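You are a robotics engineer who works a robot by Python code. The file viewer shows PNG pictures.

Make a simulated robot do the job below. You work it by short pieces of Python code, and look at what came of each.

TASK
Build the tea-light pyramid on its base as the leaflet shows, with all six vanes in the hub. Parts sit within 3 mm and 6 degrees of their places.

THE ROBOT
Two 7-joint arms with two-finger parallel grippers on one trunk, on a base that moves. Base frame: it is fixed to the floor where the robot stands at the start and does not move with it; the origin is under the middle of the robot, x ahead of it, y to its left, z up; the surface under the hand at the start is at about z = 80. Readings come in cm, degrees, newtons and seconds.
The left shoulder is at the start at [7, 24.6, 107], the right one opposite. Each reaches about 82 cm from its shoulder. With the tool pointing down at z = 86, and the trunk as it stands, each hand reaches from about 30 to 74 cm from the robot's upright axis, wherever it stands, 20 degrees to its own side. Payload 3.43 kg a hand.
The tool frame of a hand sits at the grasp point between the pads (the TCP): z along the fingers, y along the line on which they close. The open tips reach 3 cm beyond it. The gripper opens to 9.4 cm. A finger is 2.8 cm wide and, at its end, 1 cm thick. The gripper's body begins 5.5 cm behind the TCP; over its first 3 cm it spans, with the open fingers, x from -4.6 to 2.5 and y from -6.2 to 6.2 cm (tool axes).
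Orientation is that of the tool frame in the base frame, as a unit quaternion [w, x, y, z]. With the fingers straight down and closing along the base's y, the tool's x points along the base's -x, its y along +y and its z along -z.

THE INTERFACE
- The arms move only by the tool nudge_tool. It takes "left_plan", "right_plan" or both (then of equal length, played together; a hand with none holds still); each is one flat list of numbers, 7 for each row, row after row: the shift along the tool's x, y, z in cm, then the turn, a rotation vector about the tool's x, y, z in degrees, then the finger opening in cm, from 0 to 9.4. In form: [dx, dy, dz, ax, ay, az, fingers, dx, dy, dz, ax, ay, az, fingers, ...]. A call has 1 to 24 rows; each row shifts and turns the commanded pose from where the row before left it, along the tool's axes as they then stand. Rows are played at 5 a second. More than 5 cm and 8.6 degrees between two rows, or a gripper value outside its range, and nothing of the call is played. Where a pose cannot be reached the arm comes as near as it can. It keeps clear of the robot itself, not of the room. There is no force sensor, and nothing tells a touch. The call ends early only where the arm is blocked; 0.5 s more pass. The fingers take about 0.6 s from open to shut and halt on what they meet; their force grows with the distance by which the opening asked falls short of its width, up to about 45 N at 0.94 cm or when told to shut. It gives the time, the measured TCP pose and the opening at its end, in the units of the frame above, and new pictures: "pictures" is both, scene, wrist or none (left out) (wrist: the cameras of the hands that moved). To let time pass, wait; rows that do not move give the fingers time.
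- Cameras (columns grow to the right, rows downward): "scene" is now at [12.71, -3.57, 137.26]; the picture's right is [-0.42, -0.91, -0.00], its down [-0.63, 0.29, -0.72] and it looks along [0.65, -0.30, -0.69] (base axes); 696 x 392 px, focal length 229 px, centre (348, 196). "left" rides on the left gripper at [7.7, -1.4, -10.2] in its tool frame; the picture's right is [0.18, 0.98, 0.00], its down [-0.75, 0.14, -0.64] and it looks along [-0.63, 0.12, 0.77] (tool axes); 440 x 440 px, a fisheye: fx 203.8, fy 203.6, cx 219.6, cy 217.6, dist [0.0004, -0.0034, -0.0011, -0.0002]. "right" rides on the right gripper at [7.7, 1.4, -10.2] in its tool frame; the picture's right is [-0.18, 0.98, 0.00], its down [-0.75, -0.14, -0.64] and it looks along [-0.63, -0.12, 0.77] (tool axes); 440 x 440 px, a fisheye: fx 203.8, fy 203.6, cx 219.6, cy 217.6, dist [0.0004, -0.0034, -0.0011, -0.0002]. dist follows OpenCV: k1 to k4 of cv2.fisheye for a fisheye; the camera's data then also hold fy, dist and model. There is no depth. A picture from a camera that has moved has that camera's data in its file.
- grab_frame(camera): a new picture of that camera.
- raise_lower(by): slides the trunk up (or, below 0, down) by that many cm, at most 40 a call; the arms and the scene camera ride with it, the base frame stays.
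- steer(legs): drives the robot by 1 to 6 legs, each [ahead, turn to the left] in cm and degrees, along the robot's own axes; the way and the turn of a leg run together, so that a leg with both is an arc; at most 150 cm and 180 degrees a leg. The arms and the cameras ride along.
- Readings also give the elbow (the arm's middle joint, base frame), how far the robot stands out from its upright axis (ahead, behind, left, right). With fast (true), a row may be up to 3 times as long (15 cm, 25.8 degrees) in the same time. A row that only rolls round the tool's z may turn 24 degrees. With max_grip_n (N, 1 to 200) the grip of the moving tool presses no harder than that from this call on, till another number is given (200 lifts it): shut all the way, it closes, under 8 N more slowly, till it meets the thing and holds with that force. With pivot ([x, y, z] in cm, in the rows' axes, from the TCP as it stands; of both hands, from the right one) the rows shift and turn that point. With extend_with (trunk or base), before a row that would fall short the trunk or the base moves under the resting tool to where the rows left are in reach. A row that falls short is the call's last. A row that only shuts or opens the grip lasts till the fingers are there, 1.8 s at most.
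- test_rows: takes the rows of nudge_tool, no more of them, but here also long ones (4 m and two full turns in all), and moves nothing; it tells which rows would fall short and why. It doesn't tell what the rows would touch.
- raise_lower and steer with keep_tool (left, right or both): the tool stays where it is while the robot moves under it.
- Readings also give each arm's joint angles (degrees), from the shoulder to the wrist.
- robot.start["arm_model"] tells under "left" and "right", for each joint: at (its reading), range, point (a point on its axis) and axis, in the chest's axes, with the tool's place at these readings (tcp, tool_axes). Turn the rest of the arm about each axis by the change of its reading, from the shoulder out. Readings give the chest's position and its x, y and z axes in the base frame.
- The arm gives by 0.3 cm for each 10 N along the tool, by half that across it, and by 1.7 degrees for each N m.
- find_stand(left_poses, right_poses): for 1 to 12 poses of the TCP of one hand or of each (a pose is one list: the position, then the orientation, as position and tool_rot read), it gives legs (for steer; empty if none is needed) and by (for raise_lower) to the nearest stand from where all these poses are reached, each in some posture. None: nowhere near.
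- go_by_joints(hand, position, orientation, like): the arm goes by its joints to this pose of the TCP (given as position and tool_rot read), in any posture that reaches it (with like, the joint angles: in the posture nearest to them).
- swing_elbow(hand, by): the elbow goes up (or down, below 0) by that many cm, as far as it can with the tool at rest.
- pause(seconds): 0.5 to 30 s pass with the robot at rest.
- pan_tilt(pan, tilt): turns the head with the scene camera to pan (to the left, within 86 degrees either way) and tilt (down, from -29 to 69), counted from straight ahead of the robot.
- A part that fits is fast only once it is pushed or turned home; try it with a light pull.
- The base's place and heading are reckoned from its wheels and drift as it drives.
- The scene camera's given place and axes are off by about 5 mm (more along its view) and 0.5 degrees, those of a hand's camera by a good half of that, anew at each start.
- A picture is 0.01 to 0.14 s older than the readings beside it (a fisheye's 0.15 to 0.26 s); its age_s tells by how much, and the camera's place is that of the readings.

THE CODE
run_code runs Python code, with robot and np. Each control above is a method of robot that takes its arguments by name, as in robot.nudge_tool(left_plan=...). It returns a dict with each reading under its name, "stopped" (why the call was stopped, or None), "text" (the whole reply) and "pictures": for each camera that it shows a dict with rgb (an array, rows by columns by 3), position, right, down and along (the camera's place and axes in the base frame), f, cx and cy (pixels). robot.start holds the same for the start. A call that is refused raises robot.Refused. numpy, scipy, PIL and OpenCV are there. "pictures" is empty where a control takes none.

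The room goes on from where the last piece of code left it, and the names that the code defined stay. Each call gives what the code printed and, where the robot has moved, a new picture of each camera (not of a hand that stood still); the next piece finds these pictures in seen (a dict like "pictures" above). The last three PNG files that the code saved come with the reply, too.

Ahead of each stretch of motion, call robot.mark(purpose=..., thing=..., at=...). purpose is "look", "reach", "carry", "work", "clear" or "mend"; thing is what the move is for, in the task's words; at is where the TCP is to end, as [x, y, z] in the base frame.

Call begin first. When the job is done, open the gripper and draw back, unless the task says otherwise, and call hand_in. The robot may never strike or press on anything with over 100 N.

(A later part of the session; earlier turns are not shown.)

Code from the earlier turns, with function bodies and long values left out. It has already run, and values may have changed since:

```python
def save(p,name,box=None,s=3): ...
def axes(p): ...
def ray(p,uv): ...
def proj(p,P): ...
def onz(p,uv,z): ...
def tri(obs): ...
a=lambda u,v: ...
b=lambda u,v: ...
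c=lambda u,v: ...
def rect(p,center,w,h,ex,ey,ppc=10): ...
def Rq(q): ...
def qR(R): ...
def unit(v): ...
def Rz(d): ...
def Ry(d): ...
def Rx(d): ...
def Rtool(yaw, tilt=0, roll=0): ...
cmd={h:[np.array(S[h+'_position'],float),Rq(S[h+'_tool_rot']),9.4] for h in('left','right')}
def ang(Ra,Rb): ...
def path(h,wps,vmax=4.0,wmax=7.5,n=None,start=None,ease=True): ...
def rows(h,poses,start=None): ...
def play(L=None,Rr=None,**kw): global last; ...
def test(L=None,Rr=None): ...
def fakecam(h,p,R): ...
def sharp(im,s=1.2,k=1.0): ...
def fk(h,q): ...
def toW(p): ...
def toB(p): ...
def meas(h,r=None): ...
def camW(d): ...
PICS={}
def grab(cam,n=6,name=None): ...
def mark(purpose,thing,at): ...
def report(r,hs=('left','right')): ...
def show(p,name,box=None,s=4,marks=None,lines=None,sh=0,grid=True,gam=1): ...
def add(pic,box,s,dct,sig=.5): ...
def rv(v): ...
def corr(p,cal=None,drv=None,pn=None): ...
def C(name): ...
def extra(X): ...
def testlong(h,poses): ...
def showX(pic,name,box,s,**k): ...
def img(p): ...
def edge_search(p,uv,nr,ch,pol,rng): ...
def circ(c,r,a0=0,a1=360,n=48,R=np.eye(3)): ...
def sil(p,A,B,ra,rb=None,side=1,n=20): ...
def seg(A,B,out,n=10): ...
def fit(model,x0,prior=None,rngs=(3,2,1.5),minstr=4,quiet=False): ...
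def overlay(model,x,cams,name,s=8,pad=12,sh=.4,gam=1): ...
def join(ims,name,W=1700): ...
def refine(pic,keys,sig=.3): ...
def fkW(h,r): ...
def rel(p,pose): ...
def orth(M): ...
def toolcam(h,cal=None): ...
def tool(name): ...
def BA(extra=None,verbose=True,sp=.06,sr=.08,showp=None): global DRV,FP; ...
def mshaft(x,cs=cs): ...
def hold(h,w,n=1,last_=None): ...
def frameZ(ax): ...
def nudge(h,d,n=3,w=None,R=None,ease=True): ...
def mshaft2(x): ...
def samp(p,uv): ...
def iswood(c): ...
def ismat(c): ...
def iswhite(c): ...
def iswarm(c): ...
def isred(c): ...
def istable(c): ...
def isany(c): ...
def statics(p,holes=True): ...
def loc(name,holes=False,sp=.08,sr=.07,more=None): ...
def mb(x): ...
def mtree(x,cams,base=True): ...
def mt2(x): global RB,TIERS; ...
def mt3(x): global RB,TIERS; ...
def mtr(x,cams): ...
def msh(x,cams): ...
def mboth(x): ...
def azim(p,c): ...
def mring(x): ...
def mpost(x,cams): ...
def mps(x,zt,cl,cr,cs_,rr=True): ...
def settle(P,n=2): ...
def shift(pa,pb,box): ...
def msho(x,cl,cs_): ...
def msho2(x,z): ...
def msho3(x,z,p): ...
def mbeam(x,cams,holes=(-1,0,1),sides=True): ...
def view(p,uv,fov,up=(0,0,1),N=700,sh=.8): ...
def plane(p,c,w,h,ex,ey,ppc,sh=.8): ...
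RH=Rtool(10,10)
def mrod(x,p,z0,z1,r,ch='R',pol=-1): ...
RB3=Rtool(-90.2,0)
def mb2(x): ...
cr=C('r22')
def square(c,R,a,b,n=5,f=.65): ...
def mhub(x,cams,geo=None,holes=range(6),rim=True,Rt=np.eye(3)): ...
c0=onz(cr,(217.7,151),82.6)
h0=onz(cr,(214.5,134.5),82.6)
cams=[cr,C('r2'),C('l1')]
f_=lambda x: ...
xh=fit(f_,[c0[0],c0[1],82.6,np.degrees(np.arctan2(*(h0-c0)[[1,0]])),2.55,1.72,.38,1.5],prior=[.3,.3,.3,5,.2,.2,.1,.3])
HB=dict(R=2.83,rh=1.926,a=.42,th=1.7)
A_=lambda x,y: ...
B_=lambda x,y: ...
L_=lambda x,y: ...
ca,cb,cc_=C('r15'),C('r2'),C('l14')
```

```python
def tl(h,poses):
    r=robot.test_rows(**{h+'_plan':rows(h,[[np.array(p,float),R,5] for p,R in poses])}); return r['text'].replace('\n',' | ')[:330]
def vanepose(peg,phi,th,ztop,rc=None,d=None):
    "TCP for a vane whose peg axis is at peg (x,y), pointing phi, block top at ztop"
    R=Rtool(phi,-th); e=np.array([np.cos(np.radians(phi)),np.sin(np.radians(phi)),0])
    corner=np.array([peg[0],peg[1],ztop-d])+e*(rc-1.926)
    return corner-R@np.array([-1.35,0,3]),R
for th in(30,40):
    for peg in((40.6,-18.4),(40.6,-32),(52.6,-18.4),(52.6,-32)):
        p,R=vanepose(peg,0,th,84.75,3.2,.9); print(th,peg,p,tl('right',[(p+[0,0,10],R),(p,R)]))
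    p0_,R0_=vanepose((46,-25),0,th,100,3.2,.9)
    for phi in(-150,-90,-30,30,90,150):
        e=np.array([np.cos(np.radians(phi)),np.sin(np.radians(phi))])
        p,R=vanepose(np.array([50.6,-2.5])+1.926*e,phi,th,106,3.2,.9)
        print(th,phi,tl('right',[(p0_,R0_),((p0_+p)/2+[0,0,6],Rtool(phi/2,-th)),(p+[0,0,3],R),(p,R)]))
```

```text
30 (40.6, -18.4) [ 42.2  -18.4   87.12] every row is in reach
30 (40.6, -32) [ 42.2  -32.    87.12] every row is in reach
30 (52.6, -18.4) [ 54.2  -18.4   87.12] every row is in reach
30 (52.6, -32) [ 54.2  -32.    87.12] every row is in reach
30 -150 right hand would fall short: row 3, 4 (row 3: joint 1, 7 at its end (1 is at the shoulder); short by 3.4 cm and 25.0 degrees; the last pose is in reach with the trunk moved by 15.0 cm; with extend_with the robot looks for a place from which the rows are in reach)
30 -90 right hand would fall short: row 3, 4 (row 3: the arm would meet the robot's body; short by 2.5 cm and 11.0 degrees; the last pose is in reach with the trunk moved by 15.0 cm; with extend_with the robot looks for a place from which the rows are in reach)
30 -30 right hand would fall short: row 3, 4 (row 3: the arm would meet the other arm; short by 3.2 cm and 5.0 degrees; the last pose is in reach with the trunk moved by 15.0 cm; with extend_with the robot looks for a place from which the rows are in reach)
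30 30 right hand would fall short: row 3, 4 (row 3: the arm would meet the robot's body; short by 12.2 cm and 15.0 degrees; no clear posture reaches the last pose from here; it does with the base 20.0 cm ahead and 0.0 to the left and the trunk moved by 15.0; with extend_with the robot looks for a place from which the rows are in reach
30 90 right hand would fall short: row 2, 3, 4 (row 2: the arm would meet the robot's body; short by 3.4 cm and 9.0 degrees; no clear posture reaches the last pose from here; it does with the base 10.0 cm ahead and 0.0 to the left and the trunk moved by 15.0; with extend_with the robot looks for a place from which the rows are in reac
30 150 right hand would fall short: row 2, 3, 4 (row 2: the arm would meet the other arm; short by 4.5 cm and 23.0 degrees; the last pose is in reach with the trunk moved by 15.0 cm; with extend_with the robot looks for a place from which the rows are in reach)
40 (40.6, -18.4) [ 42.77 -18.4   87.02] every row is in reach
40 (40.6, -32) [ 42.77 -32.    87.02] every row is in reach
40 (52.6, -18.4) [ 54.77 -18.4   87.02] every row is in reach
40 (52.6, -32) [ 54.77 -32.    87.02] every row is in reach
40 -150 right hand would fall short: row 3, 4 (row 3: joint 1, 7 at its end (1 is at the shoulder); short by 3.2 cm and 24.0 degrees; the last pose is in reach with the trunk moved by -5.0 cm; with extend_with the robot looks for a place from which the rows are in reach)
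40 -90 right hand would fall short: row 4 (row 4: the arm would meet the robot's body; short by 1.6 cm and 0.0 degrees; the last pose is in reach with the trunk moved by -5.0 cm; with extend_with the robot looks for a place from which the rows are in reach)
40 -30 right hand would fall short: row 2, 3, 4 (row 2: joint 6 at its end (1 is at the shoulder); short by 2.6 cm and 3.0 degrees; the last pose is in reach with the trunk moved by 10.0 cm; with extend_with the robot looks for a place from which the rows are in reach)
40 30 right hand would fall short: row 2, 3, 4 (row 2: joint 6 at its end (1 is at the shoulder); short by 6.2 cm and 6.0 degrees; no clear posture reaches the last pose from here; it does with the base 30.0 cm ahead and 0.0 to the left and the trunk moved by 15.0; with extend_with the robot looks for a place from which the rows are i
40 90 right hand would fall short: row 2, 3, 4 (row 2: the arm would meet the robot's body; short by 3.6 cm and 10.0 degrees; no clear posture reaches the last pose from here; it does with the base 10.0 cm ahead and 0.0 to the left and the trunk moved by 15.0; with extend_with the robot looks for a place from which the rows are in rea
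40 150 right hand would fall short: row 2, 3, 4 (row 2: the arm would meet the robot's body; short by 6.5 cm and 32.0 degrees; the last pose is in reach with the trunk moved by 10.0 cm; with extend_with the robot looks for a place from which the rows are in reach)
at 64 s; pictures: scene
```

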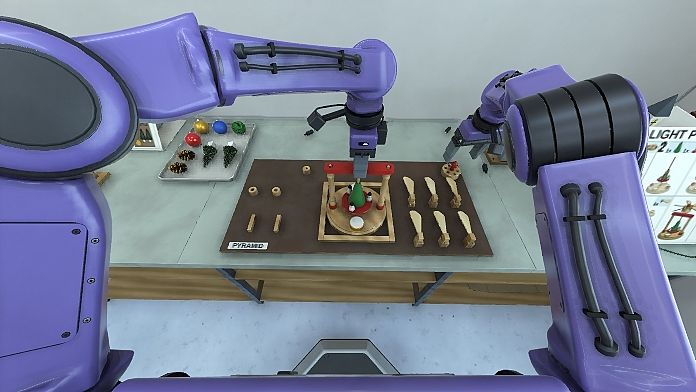

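```python
p0=cmd['left'][0]; p1=p0+[0,0,.2]
mark('clear','beam',(50,16,106))
r=play([[p1,RB3,0],[p1,RB3,4.2]])
pL=path('left',[(p1+[0,3,4.5],Rtool(-90,4),4.6),((50,16,106),Rtool(-88,38),7)],vmax=3.6)
tp,tR=tool('r22'); offR=tp-cmd['right'][0]; print(offR)
gH=np.array([65.7,-33.53,84.7])-.4*np.array([.985,.174,0])-offR
pR=path('right',[(gH+[-.2,-.03,3],RH,7.4),(gH,RH,7.2)],n=len(pL))
mark('reach','hub',gH)
r=play(settle(pL),settle(pR))
r25=grab('right',8,'r25'); l25=grab('left',8,'l25'); s25=grab('scene',8,'s25'); cr,cl,cs_=loc('r25'),loc('l25'),loc('s25'); tp,tR=tool('r25'); print(tp-cmd['right'][0])
f_=lambda x:mhub(x,[cr],dict(R=x[4],a=x[5],th=x[6]))
x=fit(f_,[65.7,-33.53,83.18,9.2,2.83,.42,1.7],prior=[.3,.3,.2,3,.05,.05,.3]); overlay(f_,x,[cr],'a.png',s=8,pad=25)
print('hub in tool',tR.T@(x[:3]-tp))
```

```text
left pos [ 50.32  -2.67 100.73] err [-0.24  0.03  0.18] rot err [ 0.09 -0.07 -0.02] w 4.23 q [136.7, -2.5, 49.3, 76.0, -6.0, -87.6, -14.4] elb [ 28.25  21.37 126.98]
t 64.8 stopped None chest [  0.29   0.07 107.11]
[ 0.12  0.12 -0.26]
left pos [ 50.05  15.94 106.04] err [ 0.05 -0.06  0.04] rot err [ 0.05 -0.06  0.08] w 7.03 q [140.8, 50.0, 48.8, 99.8, -6.8, -76.2, -38.1] elb [ 20.97  45.38 121.51]
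right pos [ 65.29 -33.67  84.92] err [ 0.1   0.05 -0.04] rot err [-0.07  0.2   0.01] w 7.21 q [117.8, -7.0, -29.4, 66.7, 57.9, -61.4, -24.5] elb [ 34.44 -22.02 118.29]
t 67.5 stopped None chest [  0.22   0.13 106.98]
loc r25 [ 0.    0.12 -0.01  0.   -0.    0.01] [(7, -0.06), (14, -0.01)]
loc l25 [ 0.1  -0.02 -0.03  0.03 -0.04  0.08] [(27, -0.13), (36, 0.16), (3, 0.04), (15, -0.11), (24, -0.09), (3, -0.33), (8, -0.27), (24, 0.09)]
loc s25 [ 0.07  0.08 -0.06 -0.02  0.01  0.  ] [(33, 0.08), (4, 0.06), (24, 0.14), (17, -0.08), (24, 0.04), (25, -0.03), (12, -0.2), (29, -0.23)]
[-0.01  0.24 -0.13]
fit [65.456, -33.537, 83.3, 9.485, 2.739, 0.415, 1.746] sd [0.04, 0.005, 0.043, 0.162, 0.014, 0.006, 0.026] med res [0.19, 0.15, 0.32, 0.23, 0.06, 0.22, 0.14, 0.15]
hub in tool [-0.   -0.11  1.56]
at 68 s; pictures: scene, right, left, a.png
```

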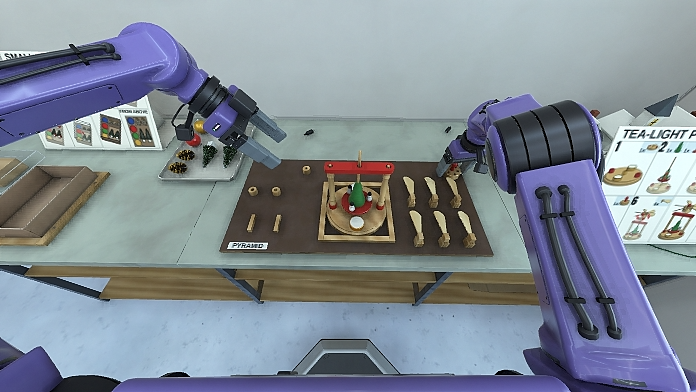

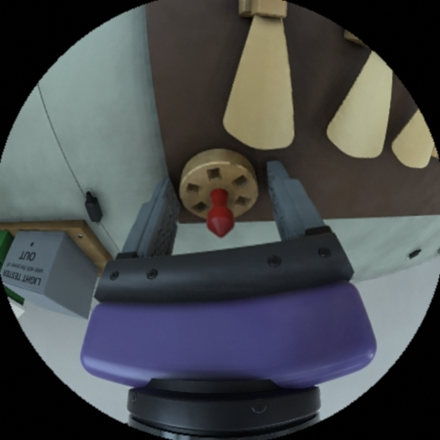

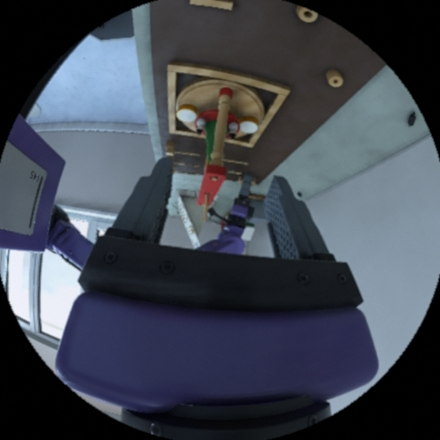

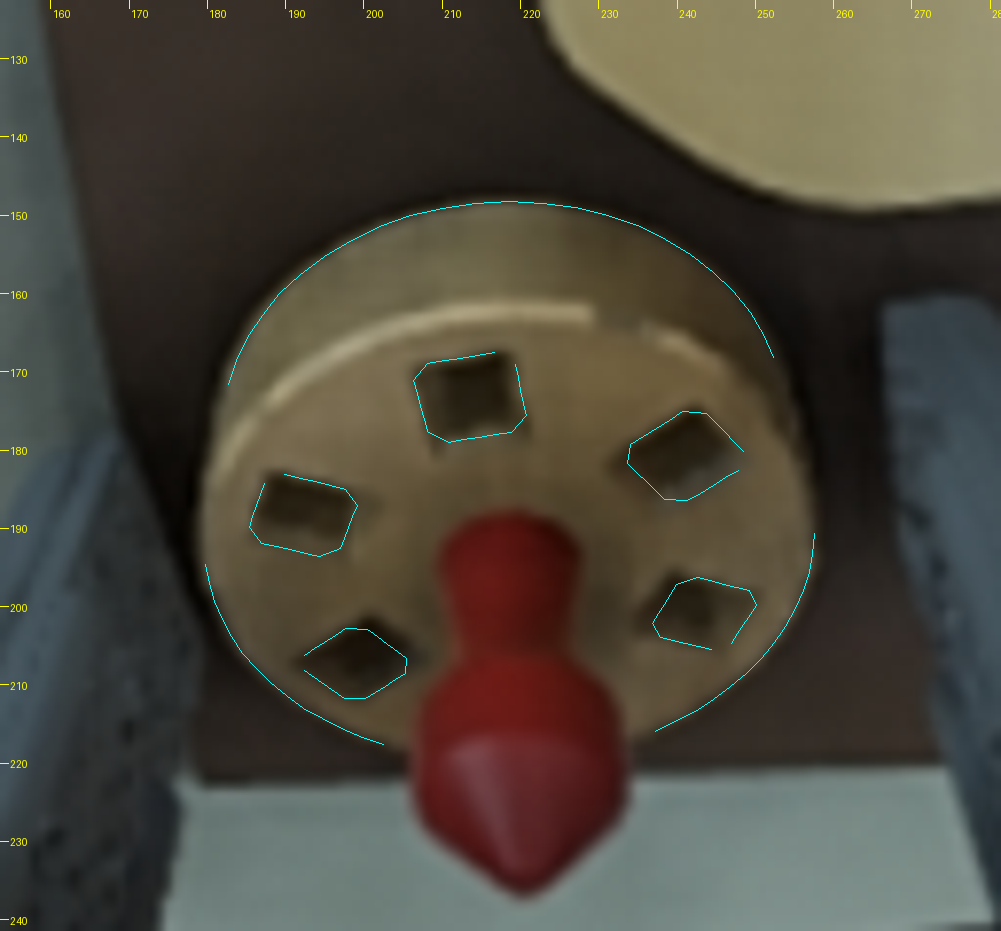

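```python
pR=nudge('right',[.02,-.1,0],1,w=6.6); pR+=hold('right',0,1,pR[-1])
r=play(Rr=pR,max_grip_n=28)
p0=cmd['right'][0]; RH2=Rtool(30.6,10)
ovH=np.array([50.61,-2.52,108.0])-.33*np.array([.86,.51,0])-np.array([.08,.08,0])
wr=[(p0+[0,0,4],RH,0),((62,-27,99),Rtool(16,10),0),((55,-12,107.8),Rtool(25,10),0),(ovH,RH2,0)]
pR=path('right',wr,vmax=3.8); print(len(pR)); test(Rr=pR)
if 5<r['right_width']<6:
    mark('carry','hub',ovH); r=play(Rr=settle(pR))
r26=grab('right',8,'r26'); l26=grab('left',8,'l26'); s26=grab('scene',8,'s26'); cr,cl,cs_=loc('r26'),loc('l26'),loc('s26'); tp,tR=tool('r26'); print(tp-cmd['right'][0])
join([show(cr,None,(150,90,300,250),5.5,sh=.5,gam=.8),show(cs_,None,(315,115,405,190),10),show(cl,None,(175,160,245,250),9,sh=.5)],'a.png',W=1800)
```

```text
right pos [ 65.1  -33.74  84.99] err [-0.11  0.07  0.03] rot err [-0.09  0.2   0.24] w 5.66 q [117.8, -6.9, -29.4, 66.5, 57.8, -61.6, -24.4] elb [ 34.29 -22.3  118.09]
t 68.8 stopped None chest [  0.21   0.13 106.98]
14
every row is in reach
right pos [ 50.25  -2.6  108.  ] err [-0.    0.16 -0.  ] rot err [ 0.14  0.03 -0.06] w 5.66 q [163.6, -7.5, 25.2, 89.0, 21.2, -74.2, 16.8] elb [ 18.12 -19.39 133.37]
t 72.2 stopped None chest [  0.21   0.15 106.99]
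loc r26 [ 0.    0.15  0.05 -0.33 -0.03 -0.09] [(29, 0.04), (24, -0.12), (18, 0.22), (15, 0.02), (16, -0.35), (14, 0.19), (14, -0.18), (30, -0.13)]
loc l26 [ 0.1  -0.07 -0.07  0.07 -0.02  0.09] [(27, -0.13), (36, 0.12), (2, 0.08), (16, -0.11), (24, -0.11), (3, -0.14), (15, -0.2), (24, 0.05)]
loc s26 [ 0.06  0.08 -0.05 -0.02  0.01 -0.01] [(33, 0.07), (4, 0.07), (24, 0.15), (16, -0.08), (24, 0.05), (30, -0.01), (15, -0.18), (29, -0.22)]
[-0.04  0.13 -0.04]
at 72 s; pictures: scene, right, a.png
```

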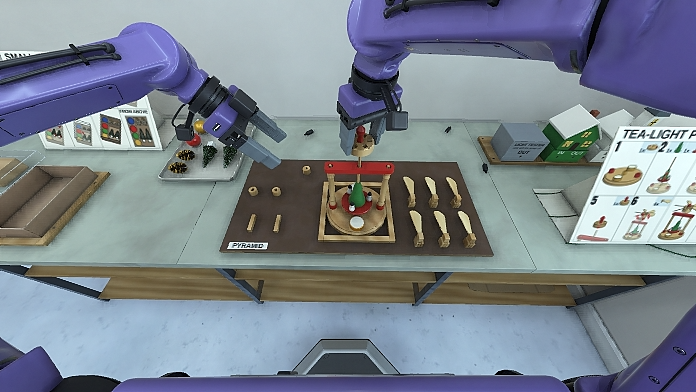

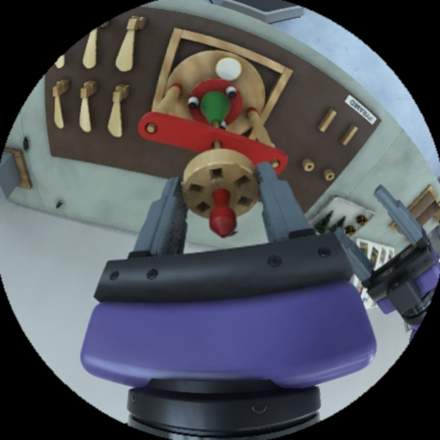

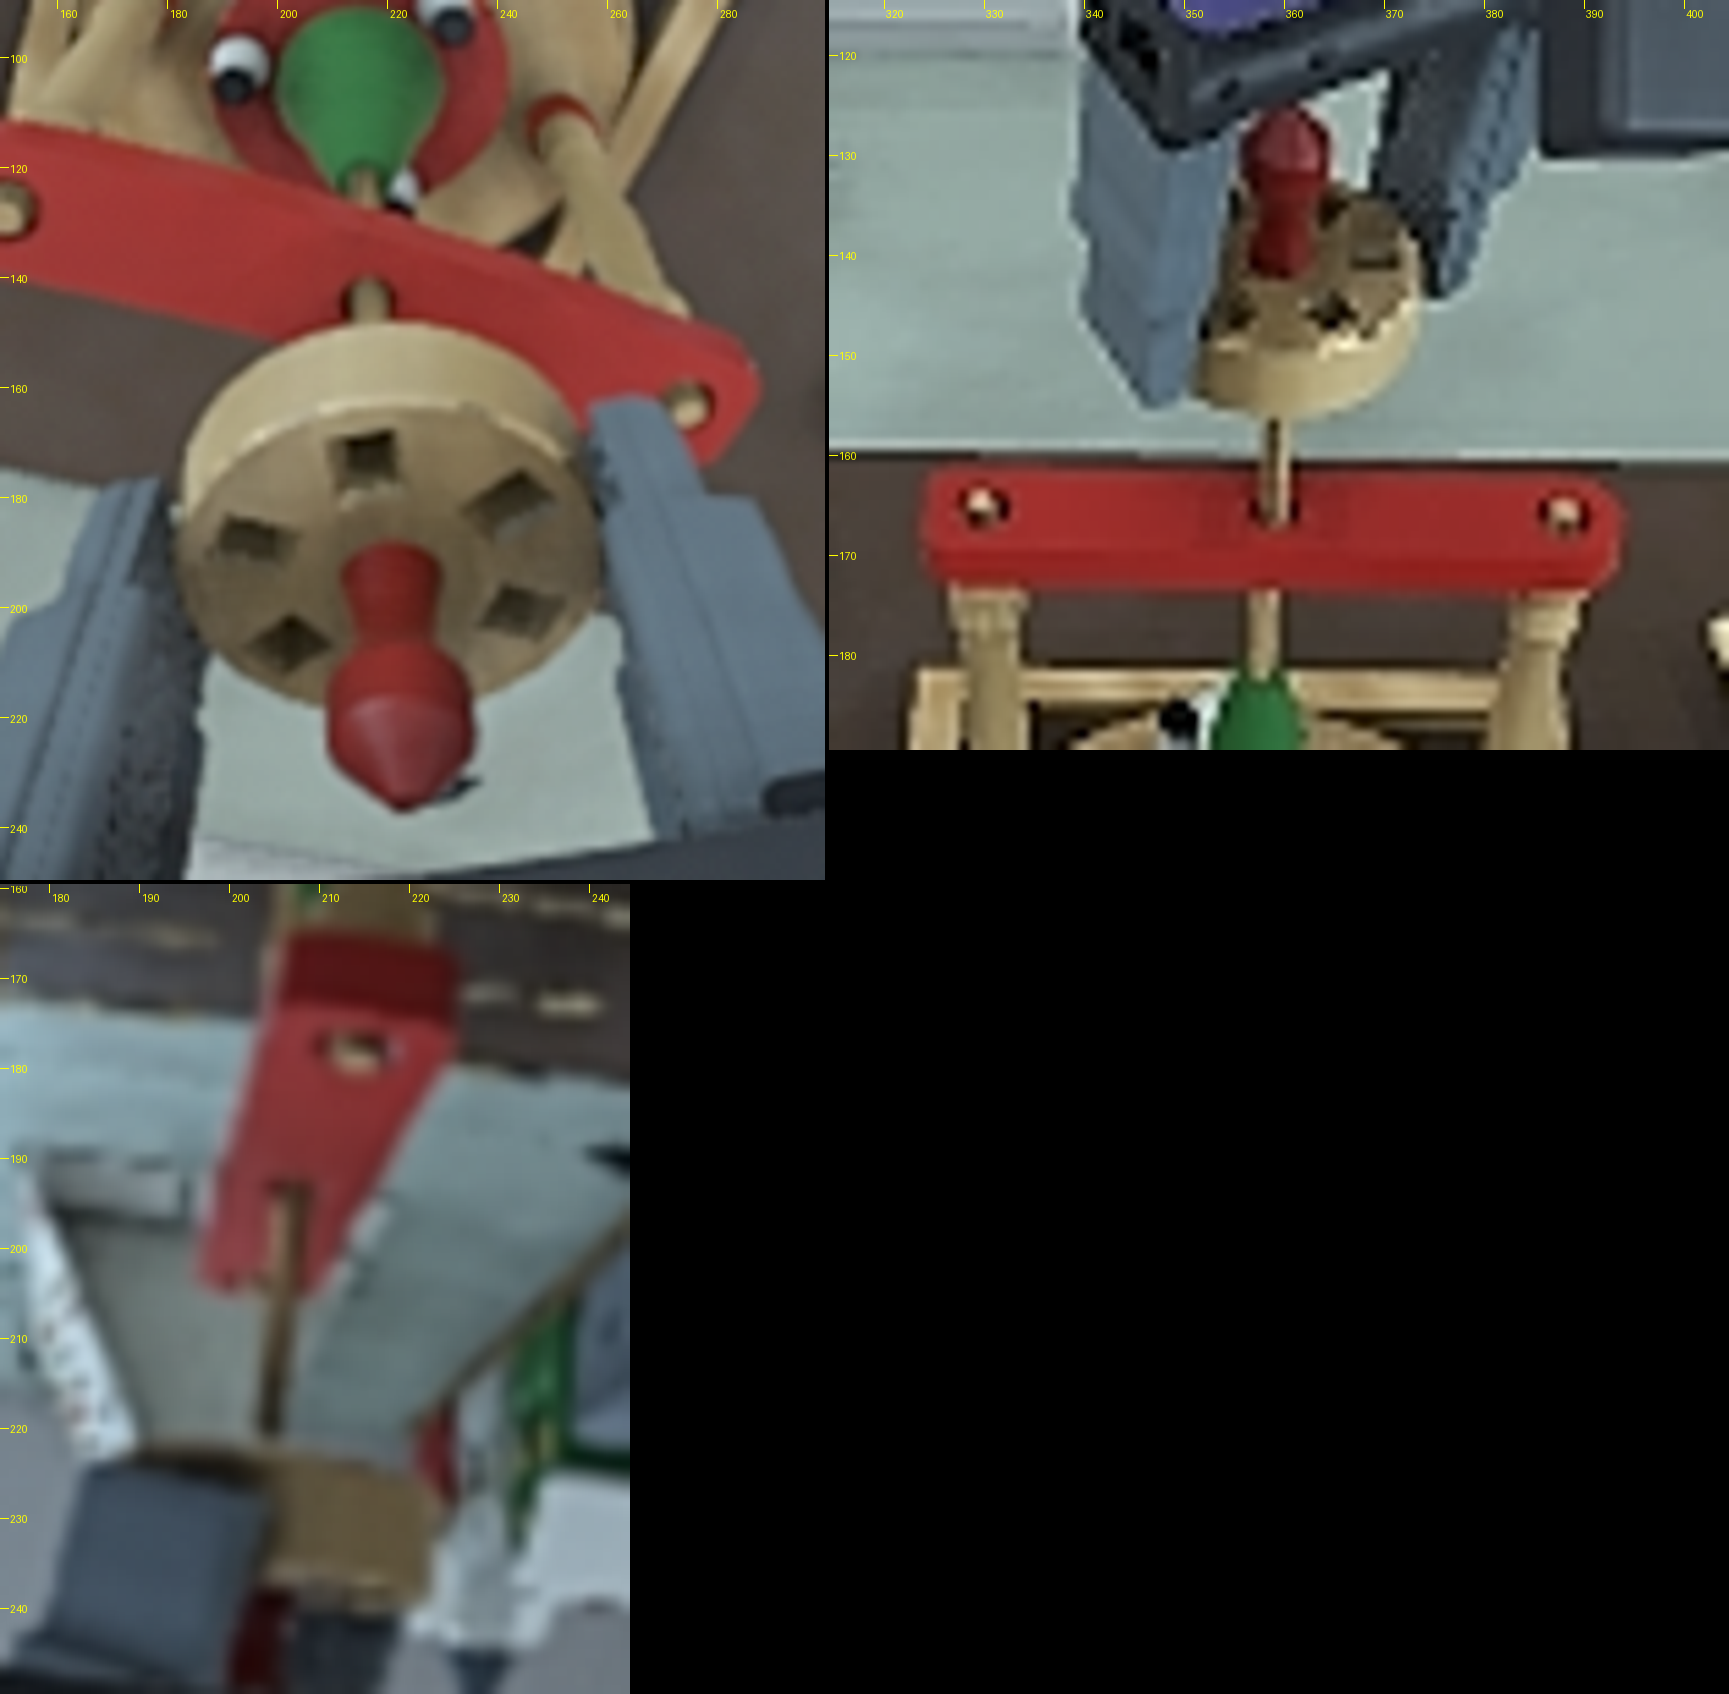

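```python
def beamf(p,b):
    c=np.array(b[:3]); R=Rz(b[3]); o=R.T@(np.array(p['position'])-c); F=[]
    for sg in(1,-1):
        dz=-1.17 if sg*o[0]>1.3 else 0
        F.append((seg(c+R@[sg*1.3,-6.3,dz],c+R@[sg*1.3,6.3,dz],R@[sg,0,0],30),'red',-1,isred,lambda c:~isred(c),.3))
    for k in(-1,1): F.append((circ(c+R@[0,k*6.58,0],.626,n=16),'red',1,isany,isred,.5))
    return F
def mb3(x):
    out=[]
    for p in(cr,cs_,cl): out+=[(p,f[0],f[1],f[2]) for f in beamf(p,x)]
    return out
BM=fit(mb3,[50.61,-2.52,99.07,-.3],prior=[.2,.2,.2,1]); overlay(mb3,BM,[cr,cs_,cl],'b.png',s=6)
def locb(n,**k): return loc(n,more=lambda p:beamf(p,BM),**k)
cr,cl,cs_=locb('r26'),locb('l26'),locb('s26')
def mhs(x):
    c=np.array(x[:3]); out=mhub(x[:4],[cr],dict(R=x[4],th=x[5],rh=x[6]))
    b=c-[0,0,x[5]]
    a=azim(cs_,c); out.append((cs_,circ(b,x[4],a-25,a+85,16),'wood',-1))
    out+=mhub(x[:4],[cs_],dict(R=x[4],th=x[5],rh=x[6]),holes=(3,4),rim=False)
    for p,ch in((cr,'red'),(cs_,'red')):
        for sd in(1,-1): out.append((p,sil(p,c+[0,0,2.2],c+[0,0,2.7],x[9],side=sd,n=5),'red',-1))
    out.append((cl,sil(cl,b+[0,0,.3],b+[0,0,1.6],x[4],side=1,n=8),'wood',-1))
    s0=np.array([x[7],x[8],0])
    for sd in(1,-1):
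        out.append((cl,sil(cl,s0+[0,0,101.5],s0+[0,0,103.1],.29,side=sd,n=8),'wood',-1))
        out.append((cs_,sil(cs_,s0+[0,0,99.5],s0+[0,0,101.5],.29,side=sd,n=8),'wood',0))
    return out
hc=tp+tR@np.array([0,0,1.56]); print(hc)
x=fit(mhs,[*hc,30,2.8,1.9,1.93,50.61,-2.52,.8],prior=[.3,.3,.3,2,.1,.3,.05,.2,.2,.1]); overlay(mhs,x,[cr,cs_,cl],'a.png',s=9)
```

```text
fit [50.606, -2.609, 99.062, -0.17] sd [0.009, 0.015, 0.015, 0.066] med res [0.06, 0.19, 0.57, 0.16, 0.24, 0.12, 0.23, 0.33, 0.11, 0.49, 0.63, 0.22]
loc r26 [ 0.02  0.13  0.06 -0.3   0.   -0.11] [(29, 0.04), (24, -0.11), (18, 0.18), (15, 0.01), (16, -0.34), (14, 0.2), (14, -0.14), (30, -0.19), (14, -0.06), (26, -0.1), (16, 0.52), (11, 0.27)]
loc l26 [ 0.06 -0.03 -0.06  0.05 -0.11  0.05] [(27, -0.16), (36, 0.11), (2, 0.03), (16, -0.11), (24, -0.1), (3, -0.15), (15, -0.27), (24, -0.03), (30, 0.18), (30, 0.22), (5, 0.93), (15, 0.07)]
loc s26 [ 0.07  0.08 -0.06 -0.    0.01 -0.04] [(33, 0.07), (4, 0.09), (24, 0.15), (16, -0.07), (24, 0.06), (30, 0.03), (15, -0.15), (29, -0.21), (29, -0.22), (30, -0.13), (16, 0.33), (16, 0.33)]
[ 50.44  -2.5  106.42]
fit [50.721, -2.378, 106.149, 29.709, 2.817, 1.83, 1.993, 50.61, -2.569, 0.848] sd [0.028, 0.011, 0.032, 0.165, 0.014, 0.033, 0.011, 0.015, 0.028, 0.007] med res [0.16, 0.17, 0.18, 0.28, 0.12, 0.32, 0.25, 0.31, 0.1, 0.21, 0.35, 0.02, 0.04, 0.09, 0.07, -1.0, 0.13, 0.17, 0.14, 0.24]
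at 72 s; pictures: b.png, a.png
```

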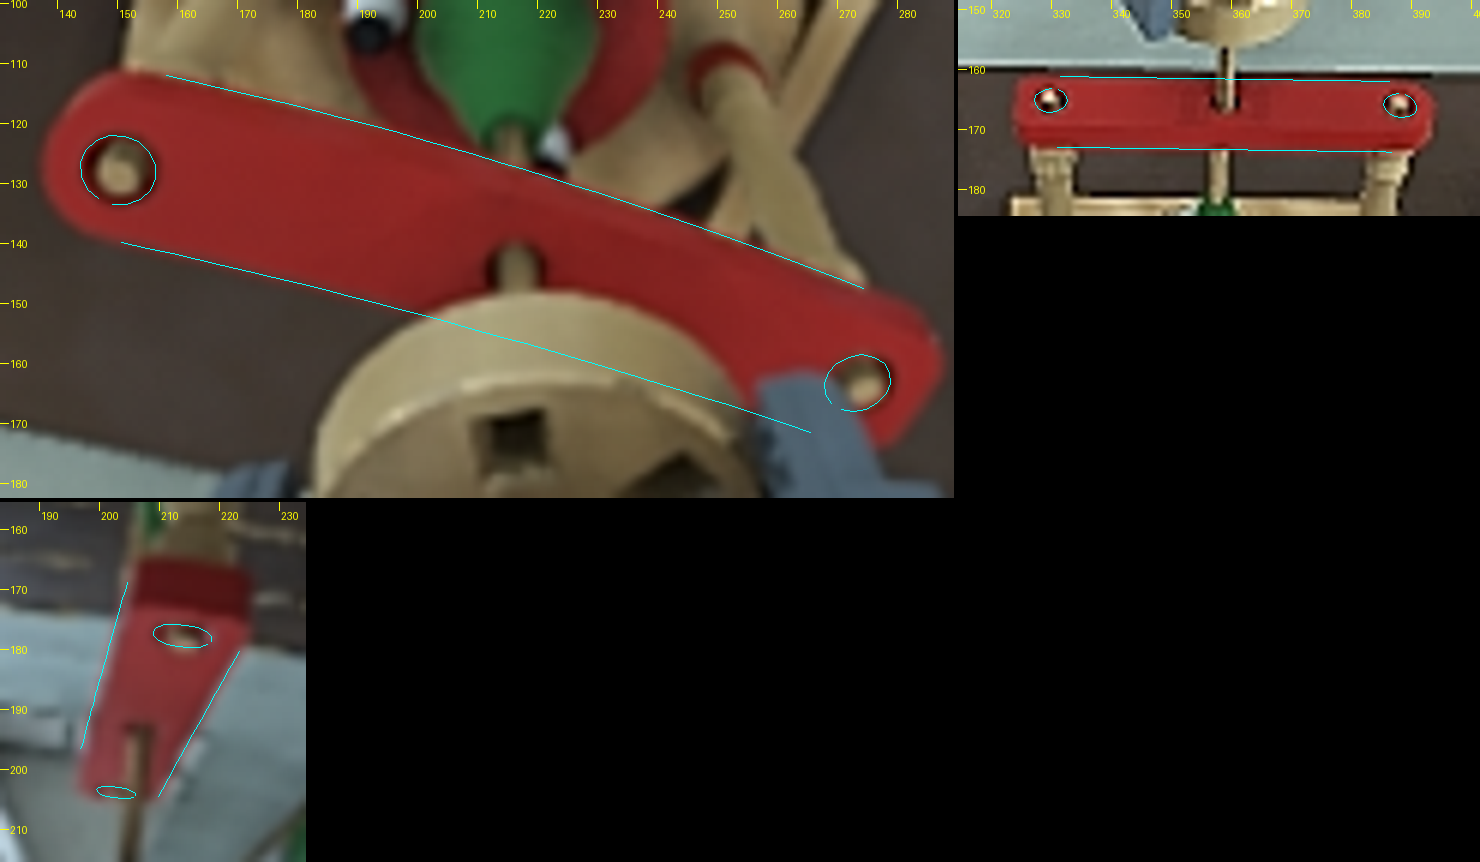

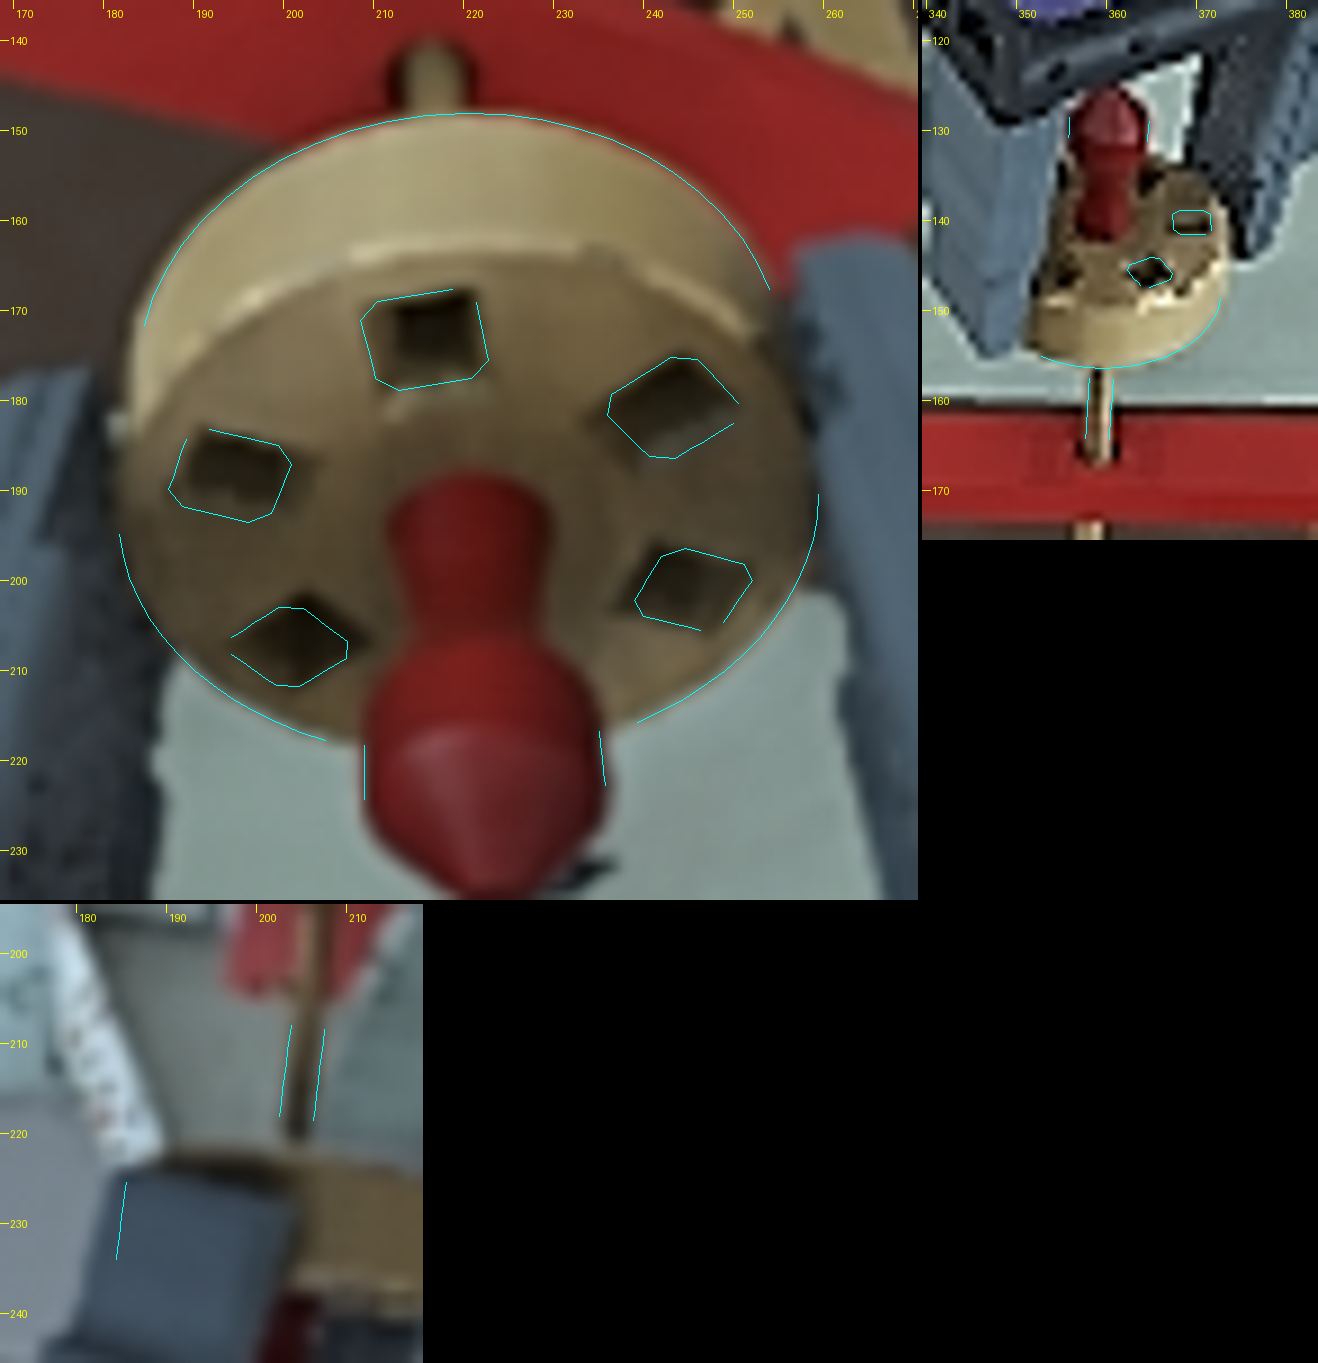

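```python
def mhs2(x):
    m=mhs(x); c=np.array(x[:3]); b=c-[0,0,x[5]]
    m[-5]=(cl,sil(cl,b+[0,0,.3],b+[0,0,1.6],x[4],side=-1,n=12),'wood',-1)
    a=azim(cl,c); m.append((cl,circ(b,x[4],a-70,a+20,14),'B',1))
    return m
x=fit(mhs2,[50.7,-2.4,106.15,30,2.82,1.85,1.98,50.61,-2.55,.84],prior=[.3,.3,.3,2,.05,.3,.05,.2,.2,.1]); overlay(mhs2,x,[cs_,cl],'a.png',s=12)
print('hub-shaft',x[:2]-x[7:9],'hub in tool',tR.T@(x[:3]-tp)); xhub=x
```

```text
fit [50.766, -2.361, 106.098, 29.725, 2.835, 1.815, 2.006, 50.61, -2.57, 0.852] sd [0.012, 0.006, 0.015, 0.163, 0.009, 0.023, 0.009, 0.015, 0.028, 0.007] med res [0.18, 0.2, 0.19, 0.31, 0.12, 0.37, 0.25, 0.29, 0.11, 0.16, 0.49, 0.04, 0.09, 0.18, 0.04, 0.16, 0.13, 0.16, 0.14, 0.24, 0.27]
hub-shaft [0.16 0.21] hub in tool [-0.29 -0.04  1.94]
at 72 s; pictures: a.png
```

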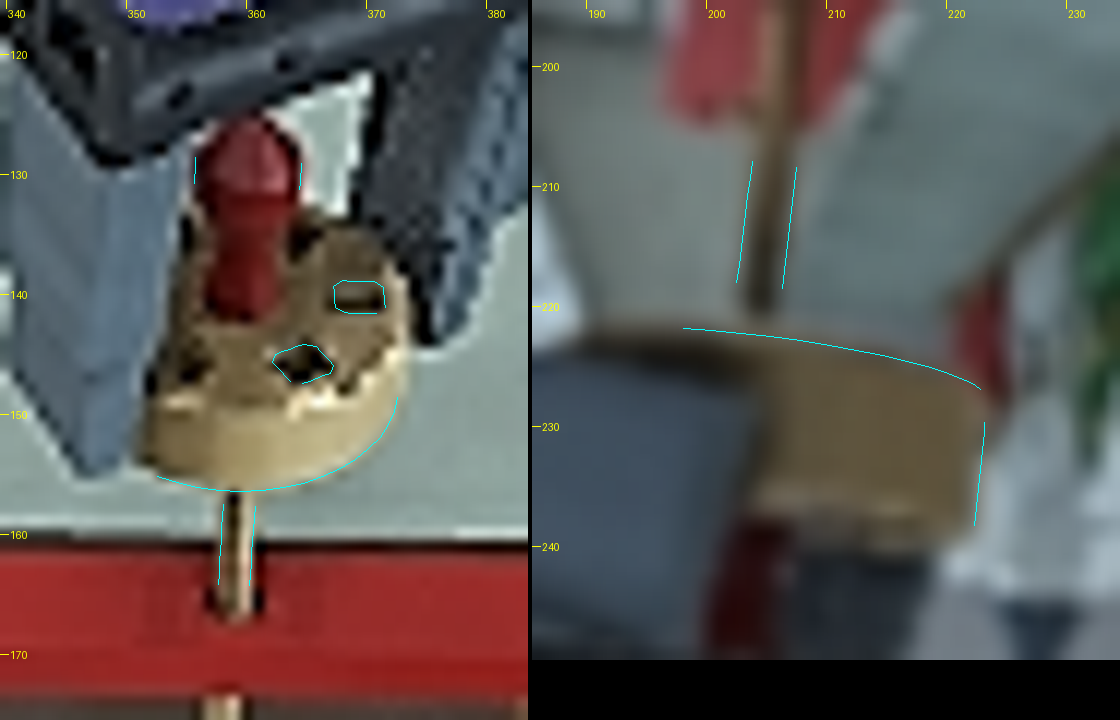

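```python
HB=dict(R=2.83,rh=2.0,a=.43,th=1.82)
hubT=tR.T@(xhub[:3]-tp)
p0=cmd['right'][0]; d=np.array([-.14,-.18,0])
pR=[[p0+d-[0,0,z],RH2,0] for z in(.2,.5,.9,1.5,2.0)]
mark('work','hub onto the shaft',pR[-1][0])
r=play(Rr=settle(pR))
r27=grab('right',8,'r27'); l27=grab('left',8,'l27'); s27=grab('scene',8,'s27'); cr,cl,cs_=locb('r27'),locb('l27'),locb('s27'); tp,tR=tool('r27'); print(tp-cmd['right'][0],tp+tR@hubT)
x=fit(mhs2,[*(tp+tR@hubT),30,2.83,1.82,2.0,50.61,-2.55,.85],prior=[.3,.3,.3,2,.02,.05,.02,.05,.05,.03]); overlay(mhs2,x,[cs_,cl],'a.png',s=10,pad=20)
```

```text
right pos [ 50.21  -2.87 105.97] err [ 0.1   0.08 -0.03] rot err [ 0.14  0.03 -0.06] w 5.66 q [162.9, -7.7, 24.8, 91.7, 19.8, -70.0, 15.1] elb [ 18.42 -19.29 133.35]
t 73.7 stopped None chest [  0.2    0.14 106.99]
loc r27 [-0.12  0.05  0.01 -0.04 -0.12 -0.05] [(27, 0.07), (24, -0.1), (20, 0.24), (15, 0.17), (16, -0.45), (13, 0.17), (15, -0.29), (30, -0.16), (10, -0.01), (30, 0.03), (16, 0.58), (8, 0.26)]
loc l27 [-0.02 -0.04 -0.08  0.06 -0.23  0.08] [(28, -0.29), (36, 0.09), (3, -0.03), (17, -0.09), (24, -0.05), (3, -0.23), (15, -0.33), (24, -0.09), (29, 0.14), (30, 0.25), (2, 0.64), (15, 0.24)]
loc s27 [ 0.04  0.06 -0.11  0.   -0.03 -0.03] [(34, 0.1), (3, 0.42), (24, 0.12), (17, -0.12), (24, 0.08), (30, 0.06), (15, -0.14), (29, -0.18), (24, 0.06), (30, -0.0), (16, 0.3), (16, 0.26)]
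[ 0.02  0.05 -0.15] [ 50.69  -2.61 103.99]
fit [50.692, -2.587, 103.971, 29.767, 2.838, 1.785, 2.008, 50.903, -2.567, 0.854] sd [0.024, 0.01, 0.027, 0.171, 0.012, 0.037, 0.01, 0.027, 0.048, 0.007] med res [0.19, 0.1, 0.3, 0.41, 0.17, 0.45, 0.29, 0.37, 0.28, 0.14, 0.27, 0.03, 0.05, 0.48, 0.24, 1.44, 0.15, 0.16, 0.59, -1.0, 0.32]
at 74 s; pictures: scene, right, a.png
```

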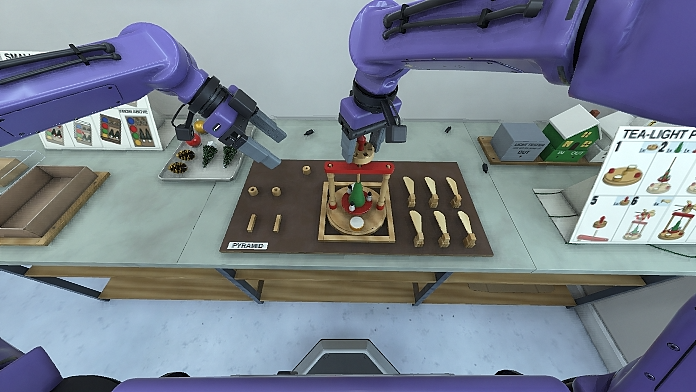

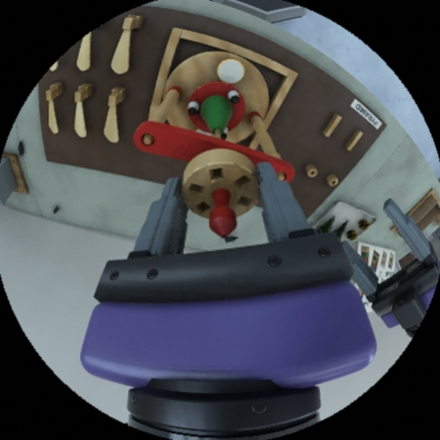

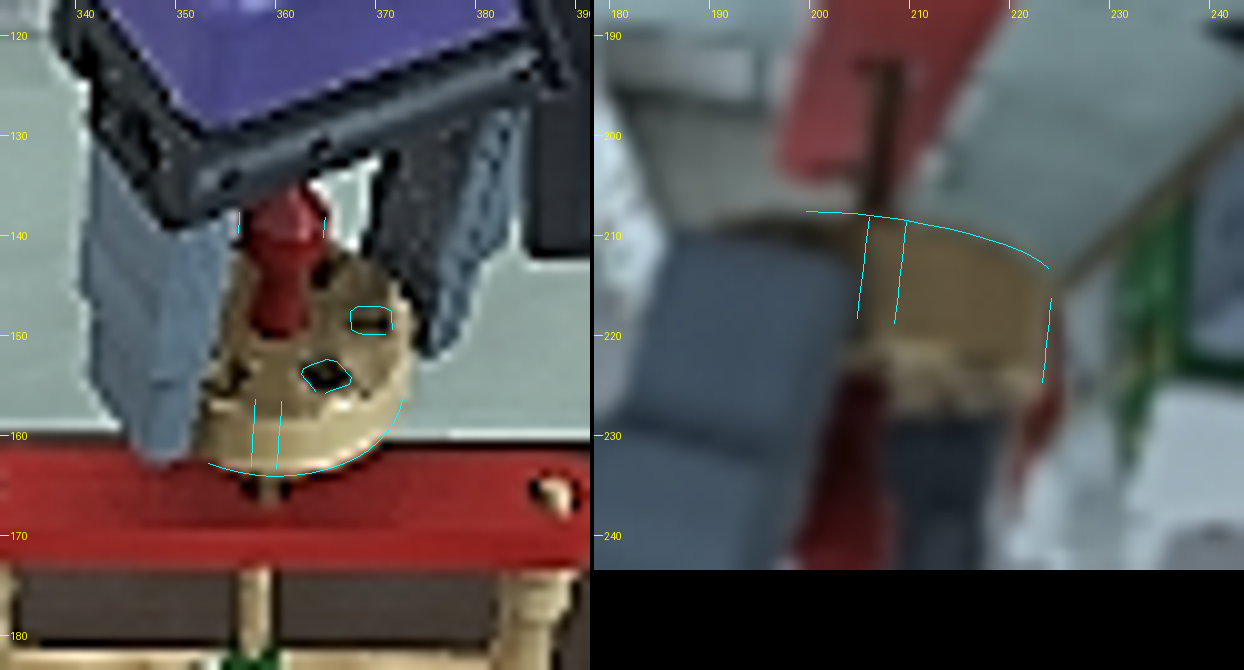

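```python
r=play(Rr=settle(nudge('right',[-.04,0,-.7],3)))
def look(n,cams='rls',N=8,**k):
    out=[]
    for c_ in cams:
        grab(dict(r='right',l='left',s='scene')[c_],N,c_+str(n)); out.append(locb(c_+str(n),**k))
    return out
cr,cl,cs_=look(28); tp,tR=tool('r28'); print(tp-cmd['right'][0],tp+tR@hubT)
print('hub shift in left picture',shift(l27,PICS['l28'],(206,204,226,230)),'beam',shift(l27,PICS['l28'],(200,160,230,185)))
join([show(l27,None,(185,180,235,240),10,sh=.5),show(cl,None,(185,180,235,240),10,sh=.5)],'a.png')
```

```text
right pos [ 50.11  -2.91 105.75] err [0.04 0.04 0.45] rot err [ 0.35 -0.13 -0.17] w 5.66 q [163.0, -7.8, 24.8, 92.3, 19.5, -69.0, 14.8] elb [ 18.42 -19.29 133.35]
t 74.8 stopped None chest [  0.27   0.09 107.03]
loc r28 [-0.08 -0.07 -0.05 -0.08 -0.05 -0.13] [(28, 0.09), (24, -0.14), (20, 0.16), (17, 0.06), (18, -0.48), (13, 0.13), (14, -0.27), (30, -0.19), (10, 0.0), (30, -0.0), (16, 0.43), (6, 0.31)]
loc l28 [ 0.02  0.06 -0.04  0.02 -0.07  0.07] [(26, -0.21), (36, 0.13), (2, -0.06), (16, -0.15), (24, -0.08), (3, -0.27), (12, -0.2), (24, -0.01), (30, 0.17), (30, 0.24), (5, -0.03), (16, 0.29)]
loc s28 [ 0.07  0.07 -0.05  0.    0.02 -0.04] [(33, 0.1), (4, 0.09), (24, 0.11), (16, -0.07), (24, 0.07), (30, 0.02), (15, -0.18), (29, -0.25), (18, -0.2), (30, -0.08), (16, 0.26), (16, 0.31)]
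[-0.01  0.09  0.33] [ 50.62  -2.57 103.77]
hub shift in left picture (array([ 0.19, -2.26]), 0.919) beam (array([ 0.25, -0.28]), 0.98)
at 75 s; pictures: scene, a.png
```

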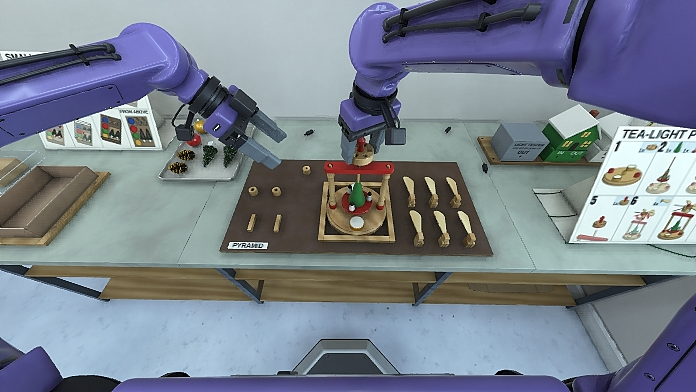

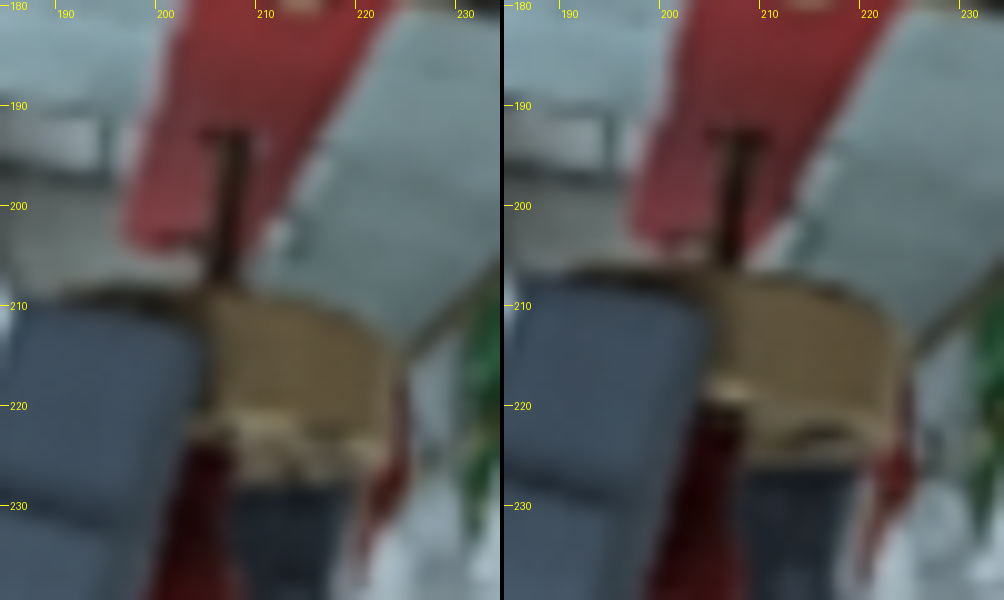

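```python
import re
def short(t):
    if 'every row' in t: return 'ok'
    m=re.search(r'row ([\d, ]+) \(row \d+: ([^;(]*).*?short by ([\d.]+) cm and ([\d.]+)',t); return f"[{m[1]}:{m[2].strip()[-14:]} {m[3]}/{m[4]}]" if m else t[:60]
HC=np.array([50.61,-2.57])
def e2(phi): return np.array([np.cos(np.radians(phi)),np.sin(np.radians(phi))])
for dz in(0,10):
  for th in(0,25,35):
    D=np.array([0,0,dz]); pa,Ra=vanepose((52.6,-25),0,th,84.75,3.2,.9); pre=[((50,-12,110)-D,Rtool(15,0)),(pa+[0,-5,14]-D,Ra),(pa-D,Ra)]
    out=[short(tl('right',pre))]
    for phi in(-150,-90,-30,30,90,150):
        p,R=vanepose(HC+2*e2(phi),phi,th,105.1,3.2,.9)
        out.append(f'{phi}:'+short(tl('right',pre+[(pa+[0,0,12]-D,Rtool(phi*.2,-th)),((pa+p)/2+[0,0,12]-D,Rtool(phi*.6,-th)),(p+[0,0,3]-D,R),(p-D,R)])))
    print(dz,th,' '.join(out))
```

```text
0 0 ok -150:[6, 7:e robot's body 3.3/19.0] -90:ok -30:ok 30:ok 90:ok 150:ok
0 25 ok -150:[6, 7:, 7 at its end 3.6/20.0] -90:ok -30:ok 30:[6, 7:t 6 at its end 4.3/4.0] 90:ok 150:ok
0 35 ok -150:[6, 7:, 7 at its end 3.7/20.0] -90:ok -30:ok 30:[5, 6, 7:t 6 at its end 5.4/4.0] 90:ok 150:ok
10 0 ok -150:[6, 7:e robot's body 2.5/14.0] -90:ok -30:ok 30:ok 90:ok 150:ok
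10 25 ok -150:[6:, 7 at its end 0.9/5.0] -90:ok -30:ok 30:ok 90:ok 150:ok
10 35 ok -150:[6:, 7 at its end 1.2/7.0] -90:ok -30:ok 30:[6, 7:t 6 at its end 4.9/5.0] 90:[7: the other arm 2.6/0.0] 150:ok
at 75 s; pictures: scene
```

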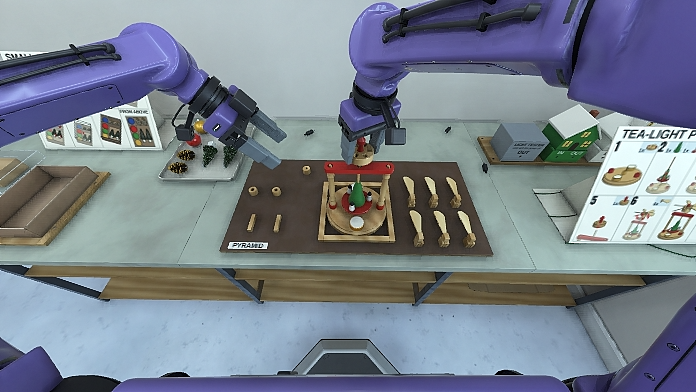

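```python
def chain(phi,th,peg=(52.6,-25),dz=0):
    D=np.array([0,0,dz]); pa,Ra=vanepose(peg,0,th,84.75,3.2,.9); pre=[((50,-12,110)-D,Rtool(15,0)),(pa+[0,-5,14]-D,Ra),(pa-D,Ra)]
    p,R=vanepose(HC+2*e2(phi),phi,th,105.1,3.2,.9)
    return short(tl('right',pre+[(pa+[0,0,12]-D,Rtool(phi*.2,-th)),((pa+p)/2+[0,0,15]-D,Rtool(phi*.6,-th)),(p+[0,0,3.5]-D,R),(p-D,R),(p+[0,0,5]-D,R)]))
for th in(0,20,30,35,40): print(th,[(phi,chain(phi,th)) for phi in(-120,-90,-30,30,90,150,180,210)])
```

```text
0 [(-120, 'ok'), (-90, 'ok'), (-30, 'ok'), (30, 'ok'), (90, 'ok'), (150, 'ok'), (180, 'ok'), (210, 'ok')]
20 [(-120, 'ok'), (-90, 'ok'), (-30, 'ok'), (30, "[8:e robot's body 1.4/0.0]"), (90, 'ok'), (150, 'ok'), (180, 'ok'), (210, 'ok')]
30 [(-120, 'ok'), (-90, 'ok'), (-30, 'ok'), (30, '[5, 6, 7, 8:t 6 at its end 3.3/2.0]'), (90, 'ok'), (150, 'ok'), (180, 'ok'), (210, 'ok')]
35 [(-120, 'ok'), (-90, 'ok'), (-30, '[5, 6:t 6 at its end 3.9/3.0]'), (30, '[5, 6, 7, 8:t 6 at its end 8.5/6.0]'), (90, "[6, 8:e robot's body 0.8/2.0]"), (150, 'ok'), (180, 'ok'), (210, 'ok')]
40 [(-120, "[6, 7, 8:e robot's body 3.9/19.0]"), (-90, 'ok'), (-30, '[5, 6, 8:t 6 at its end 12.0/9.0]'), (30, '[5, 6, 7, 8:t 6 at its end 14.5/10.0]'), (90, "[5, 6, 7, 8:e robot's body 5.6/11.0]"), (150, 'ok'), (180, 'ok'), (210, 'ok')]
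at 75 s; pictures: scene
```

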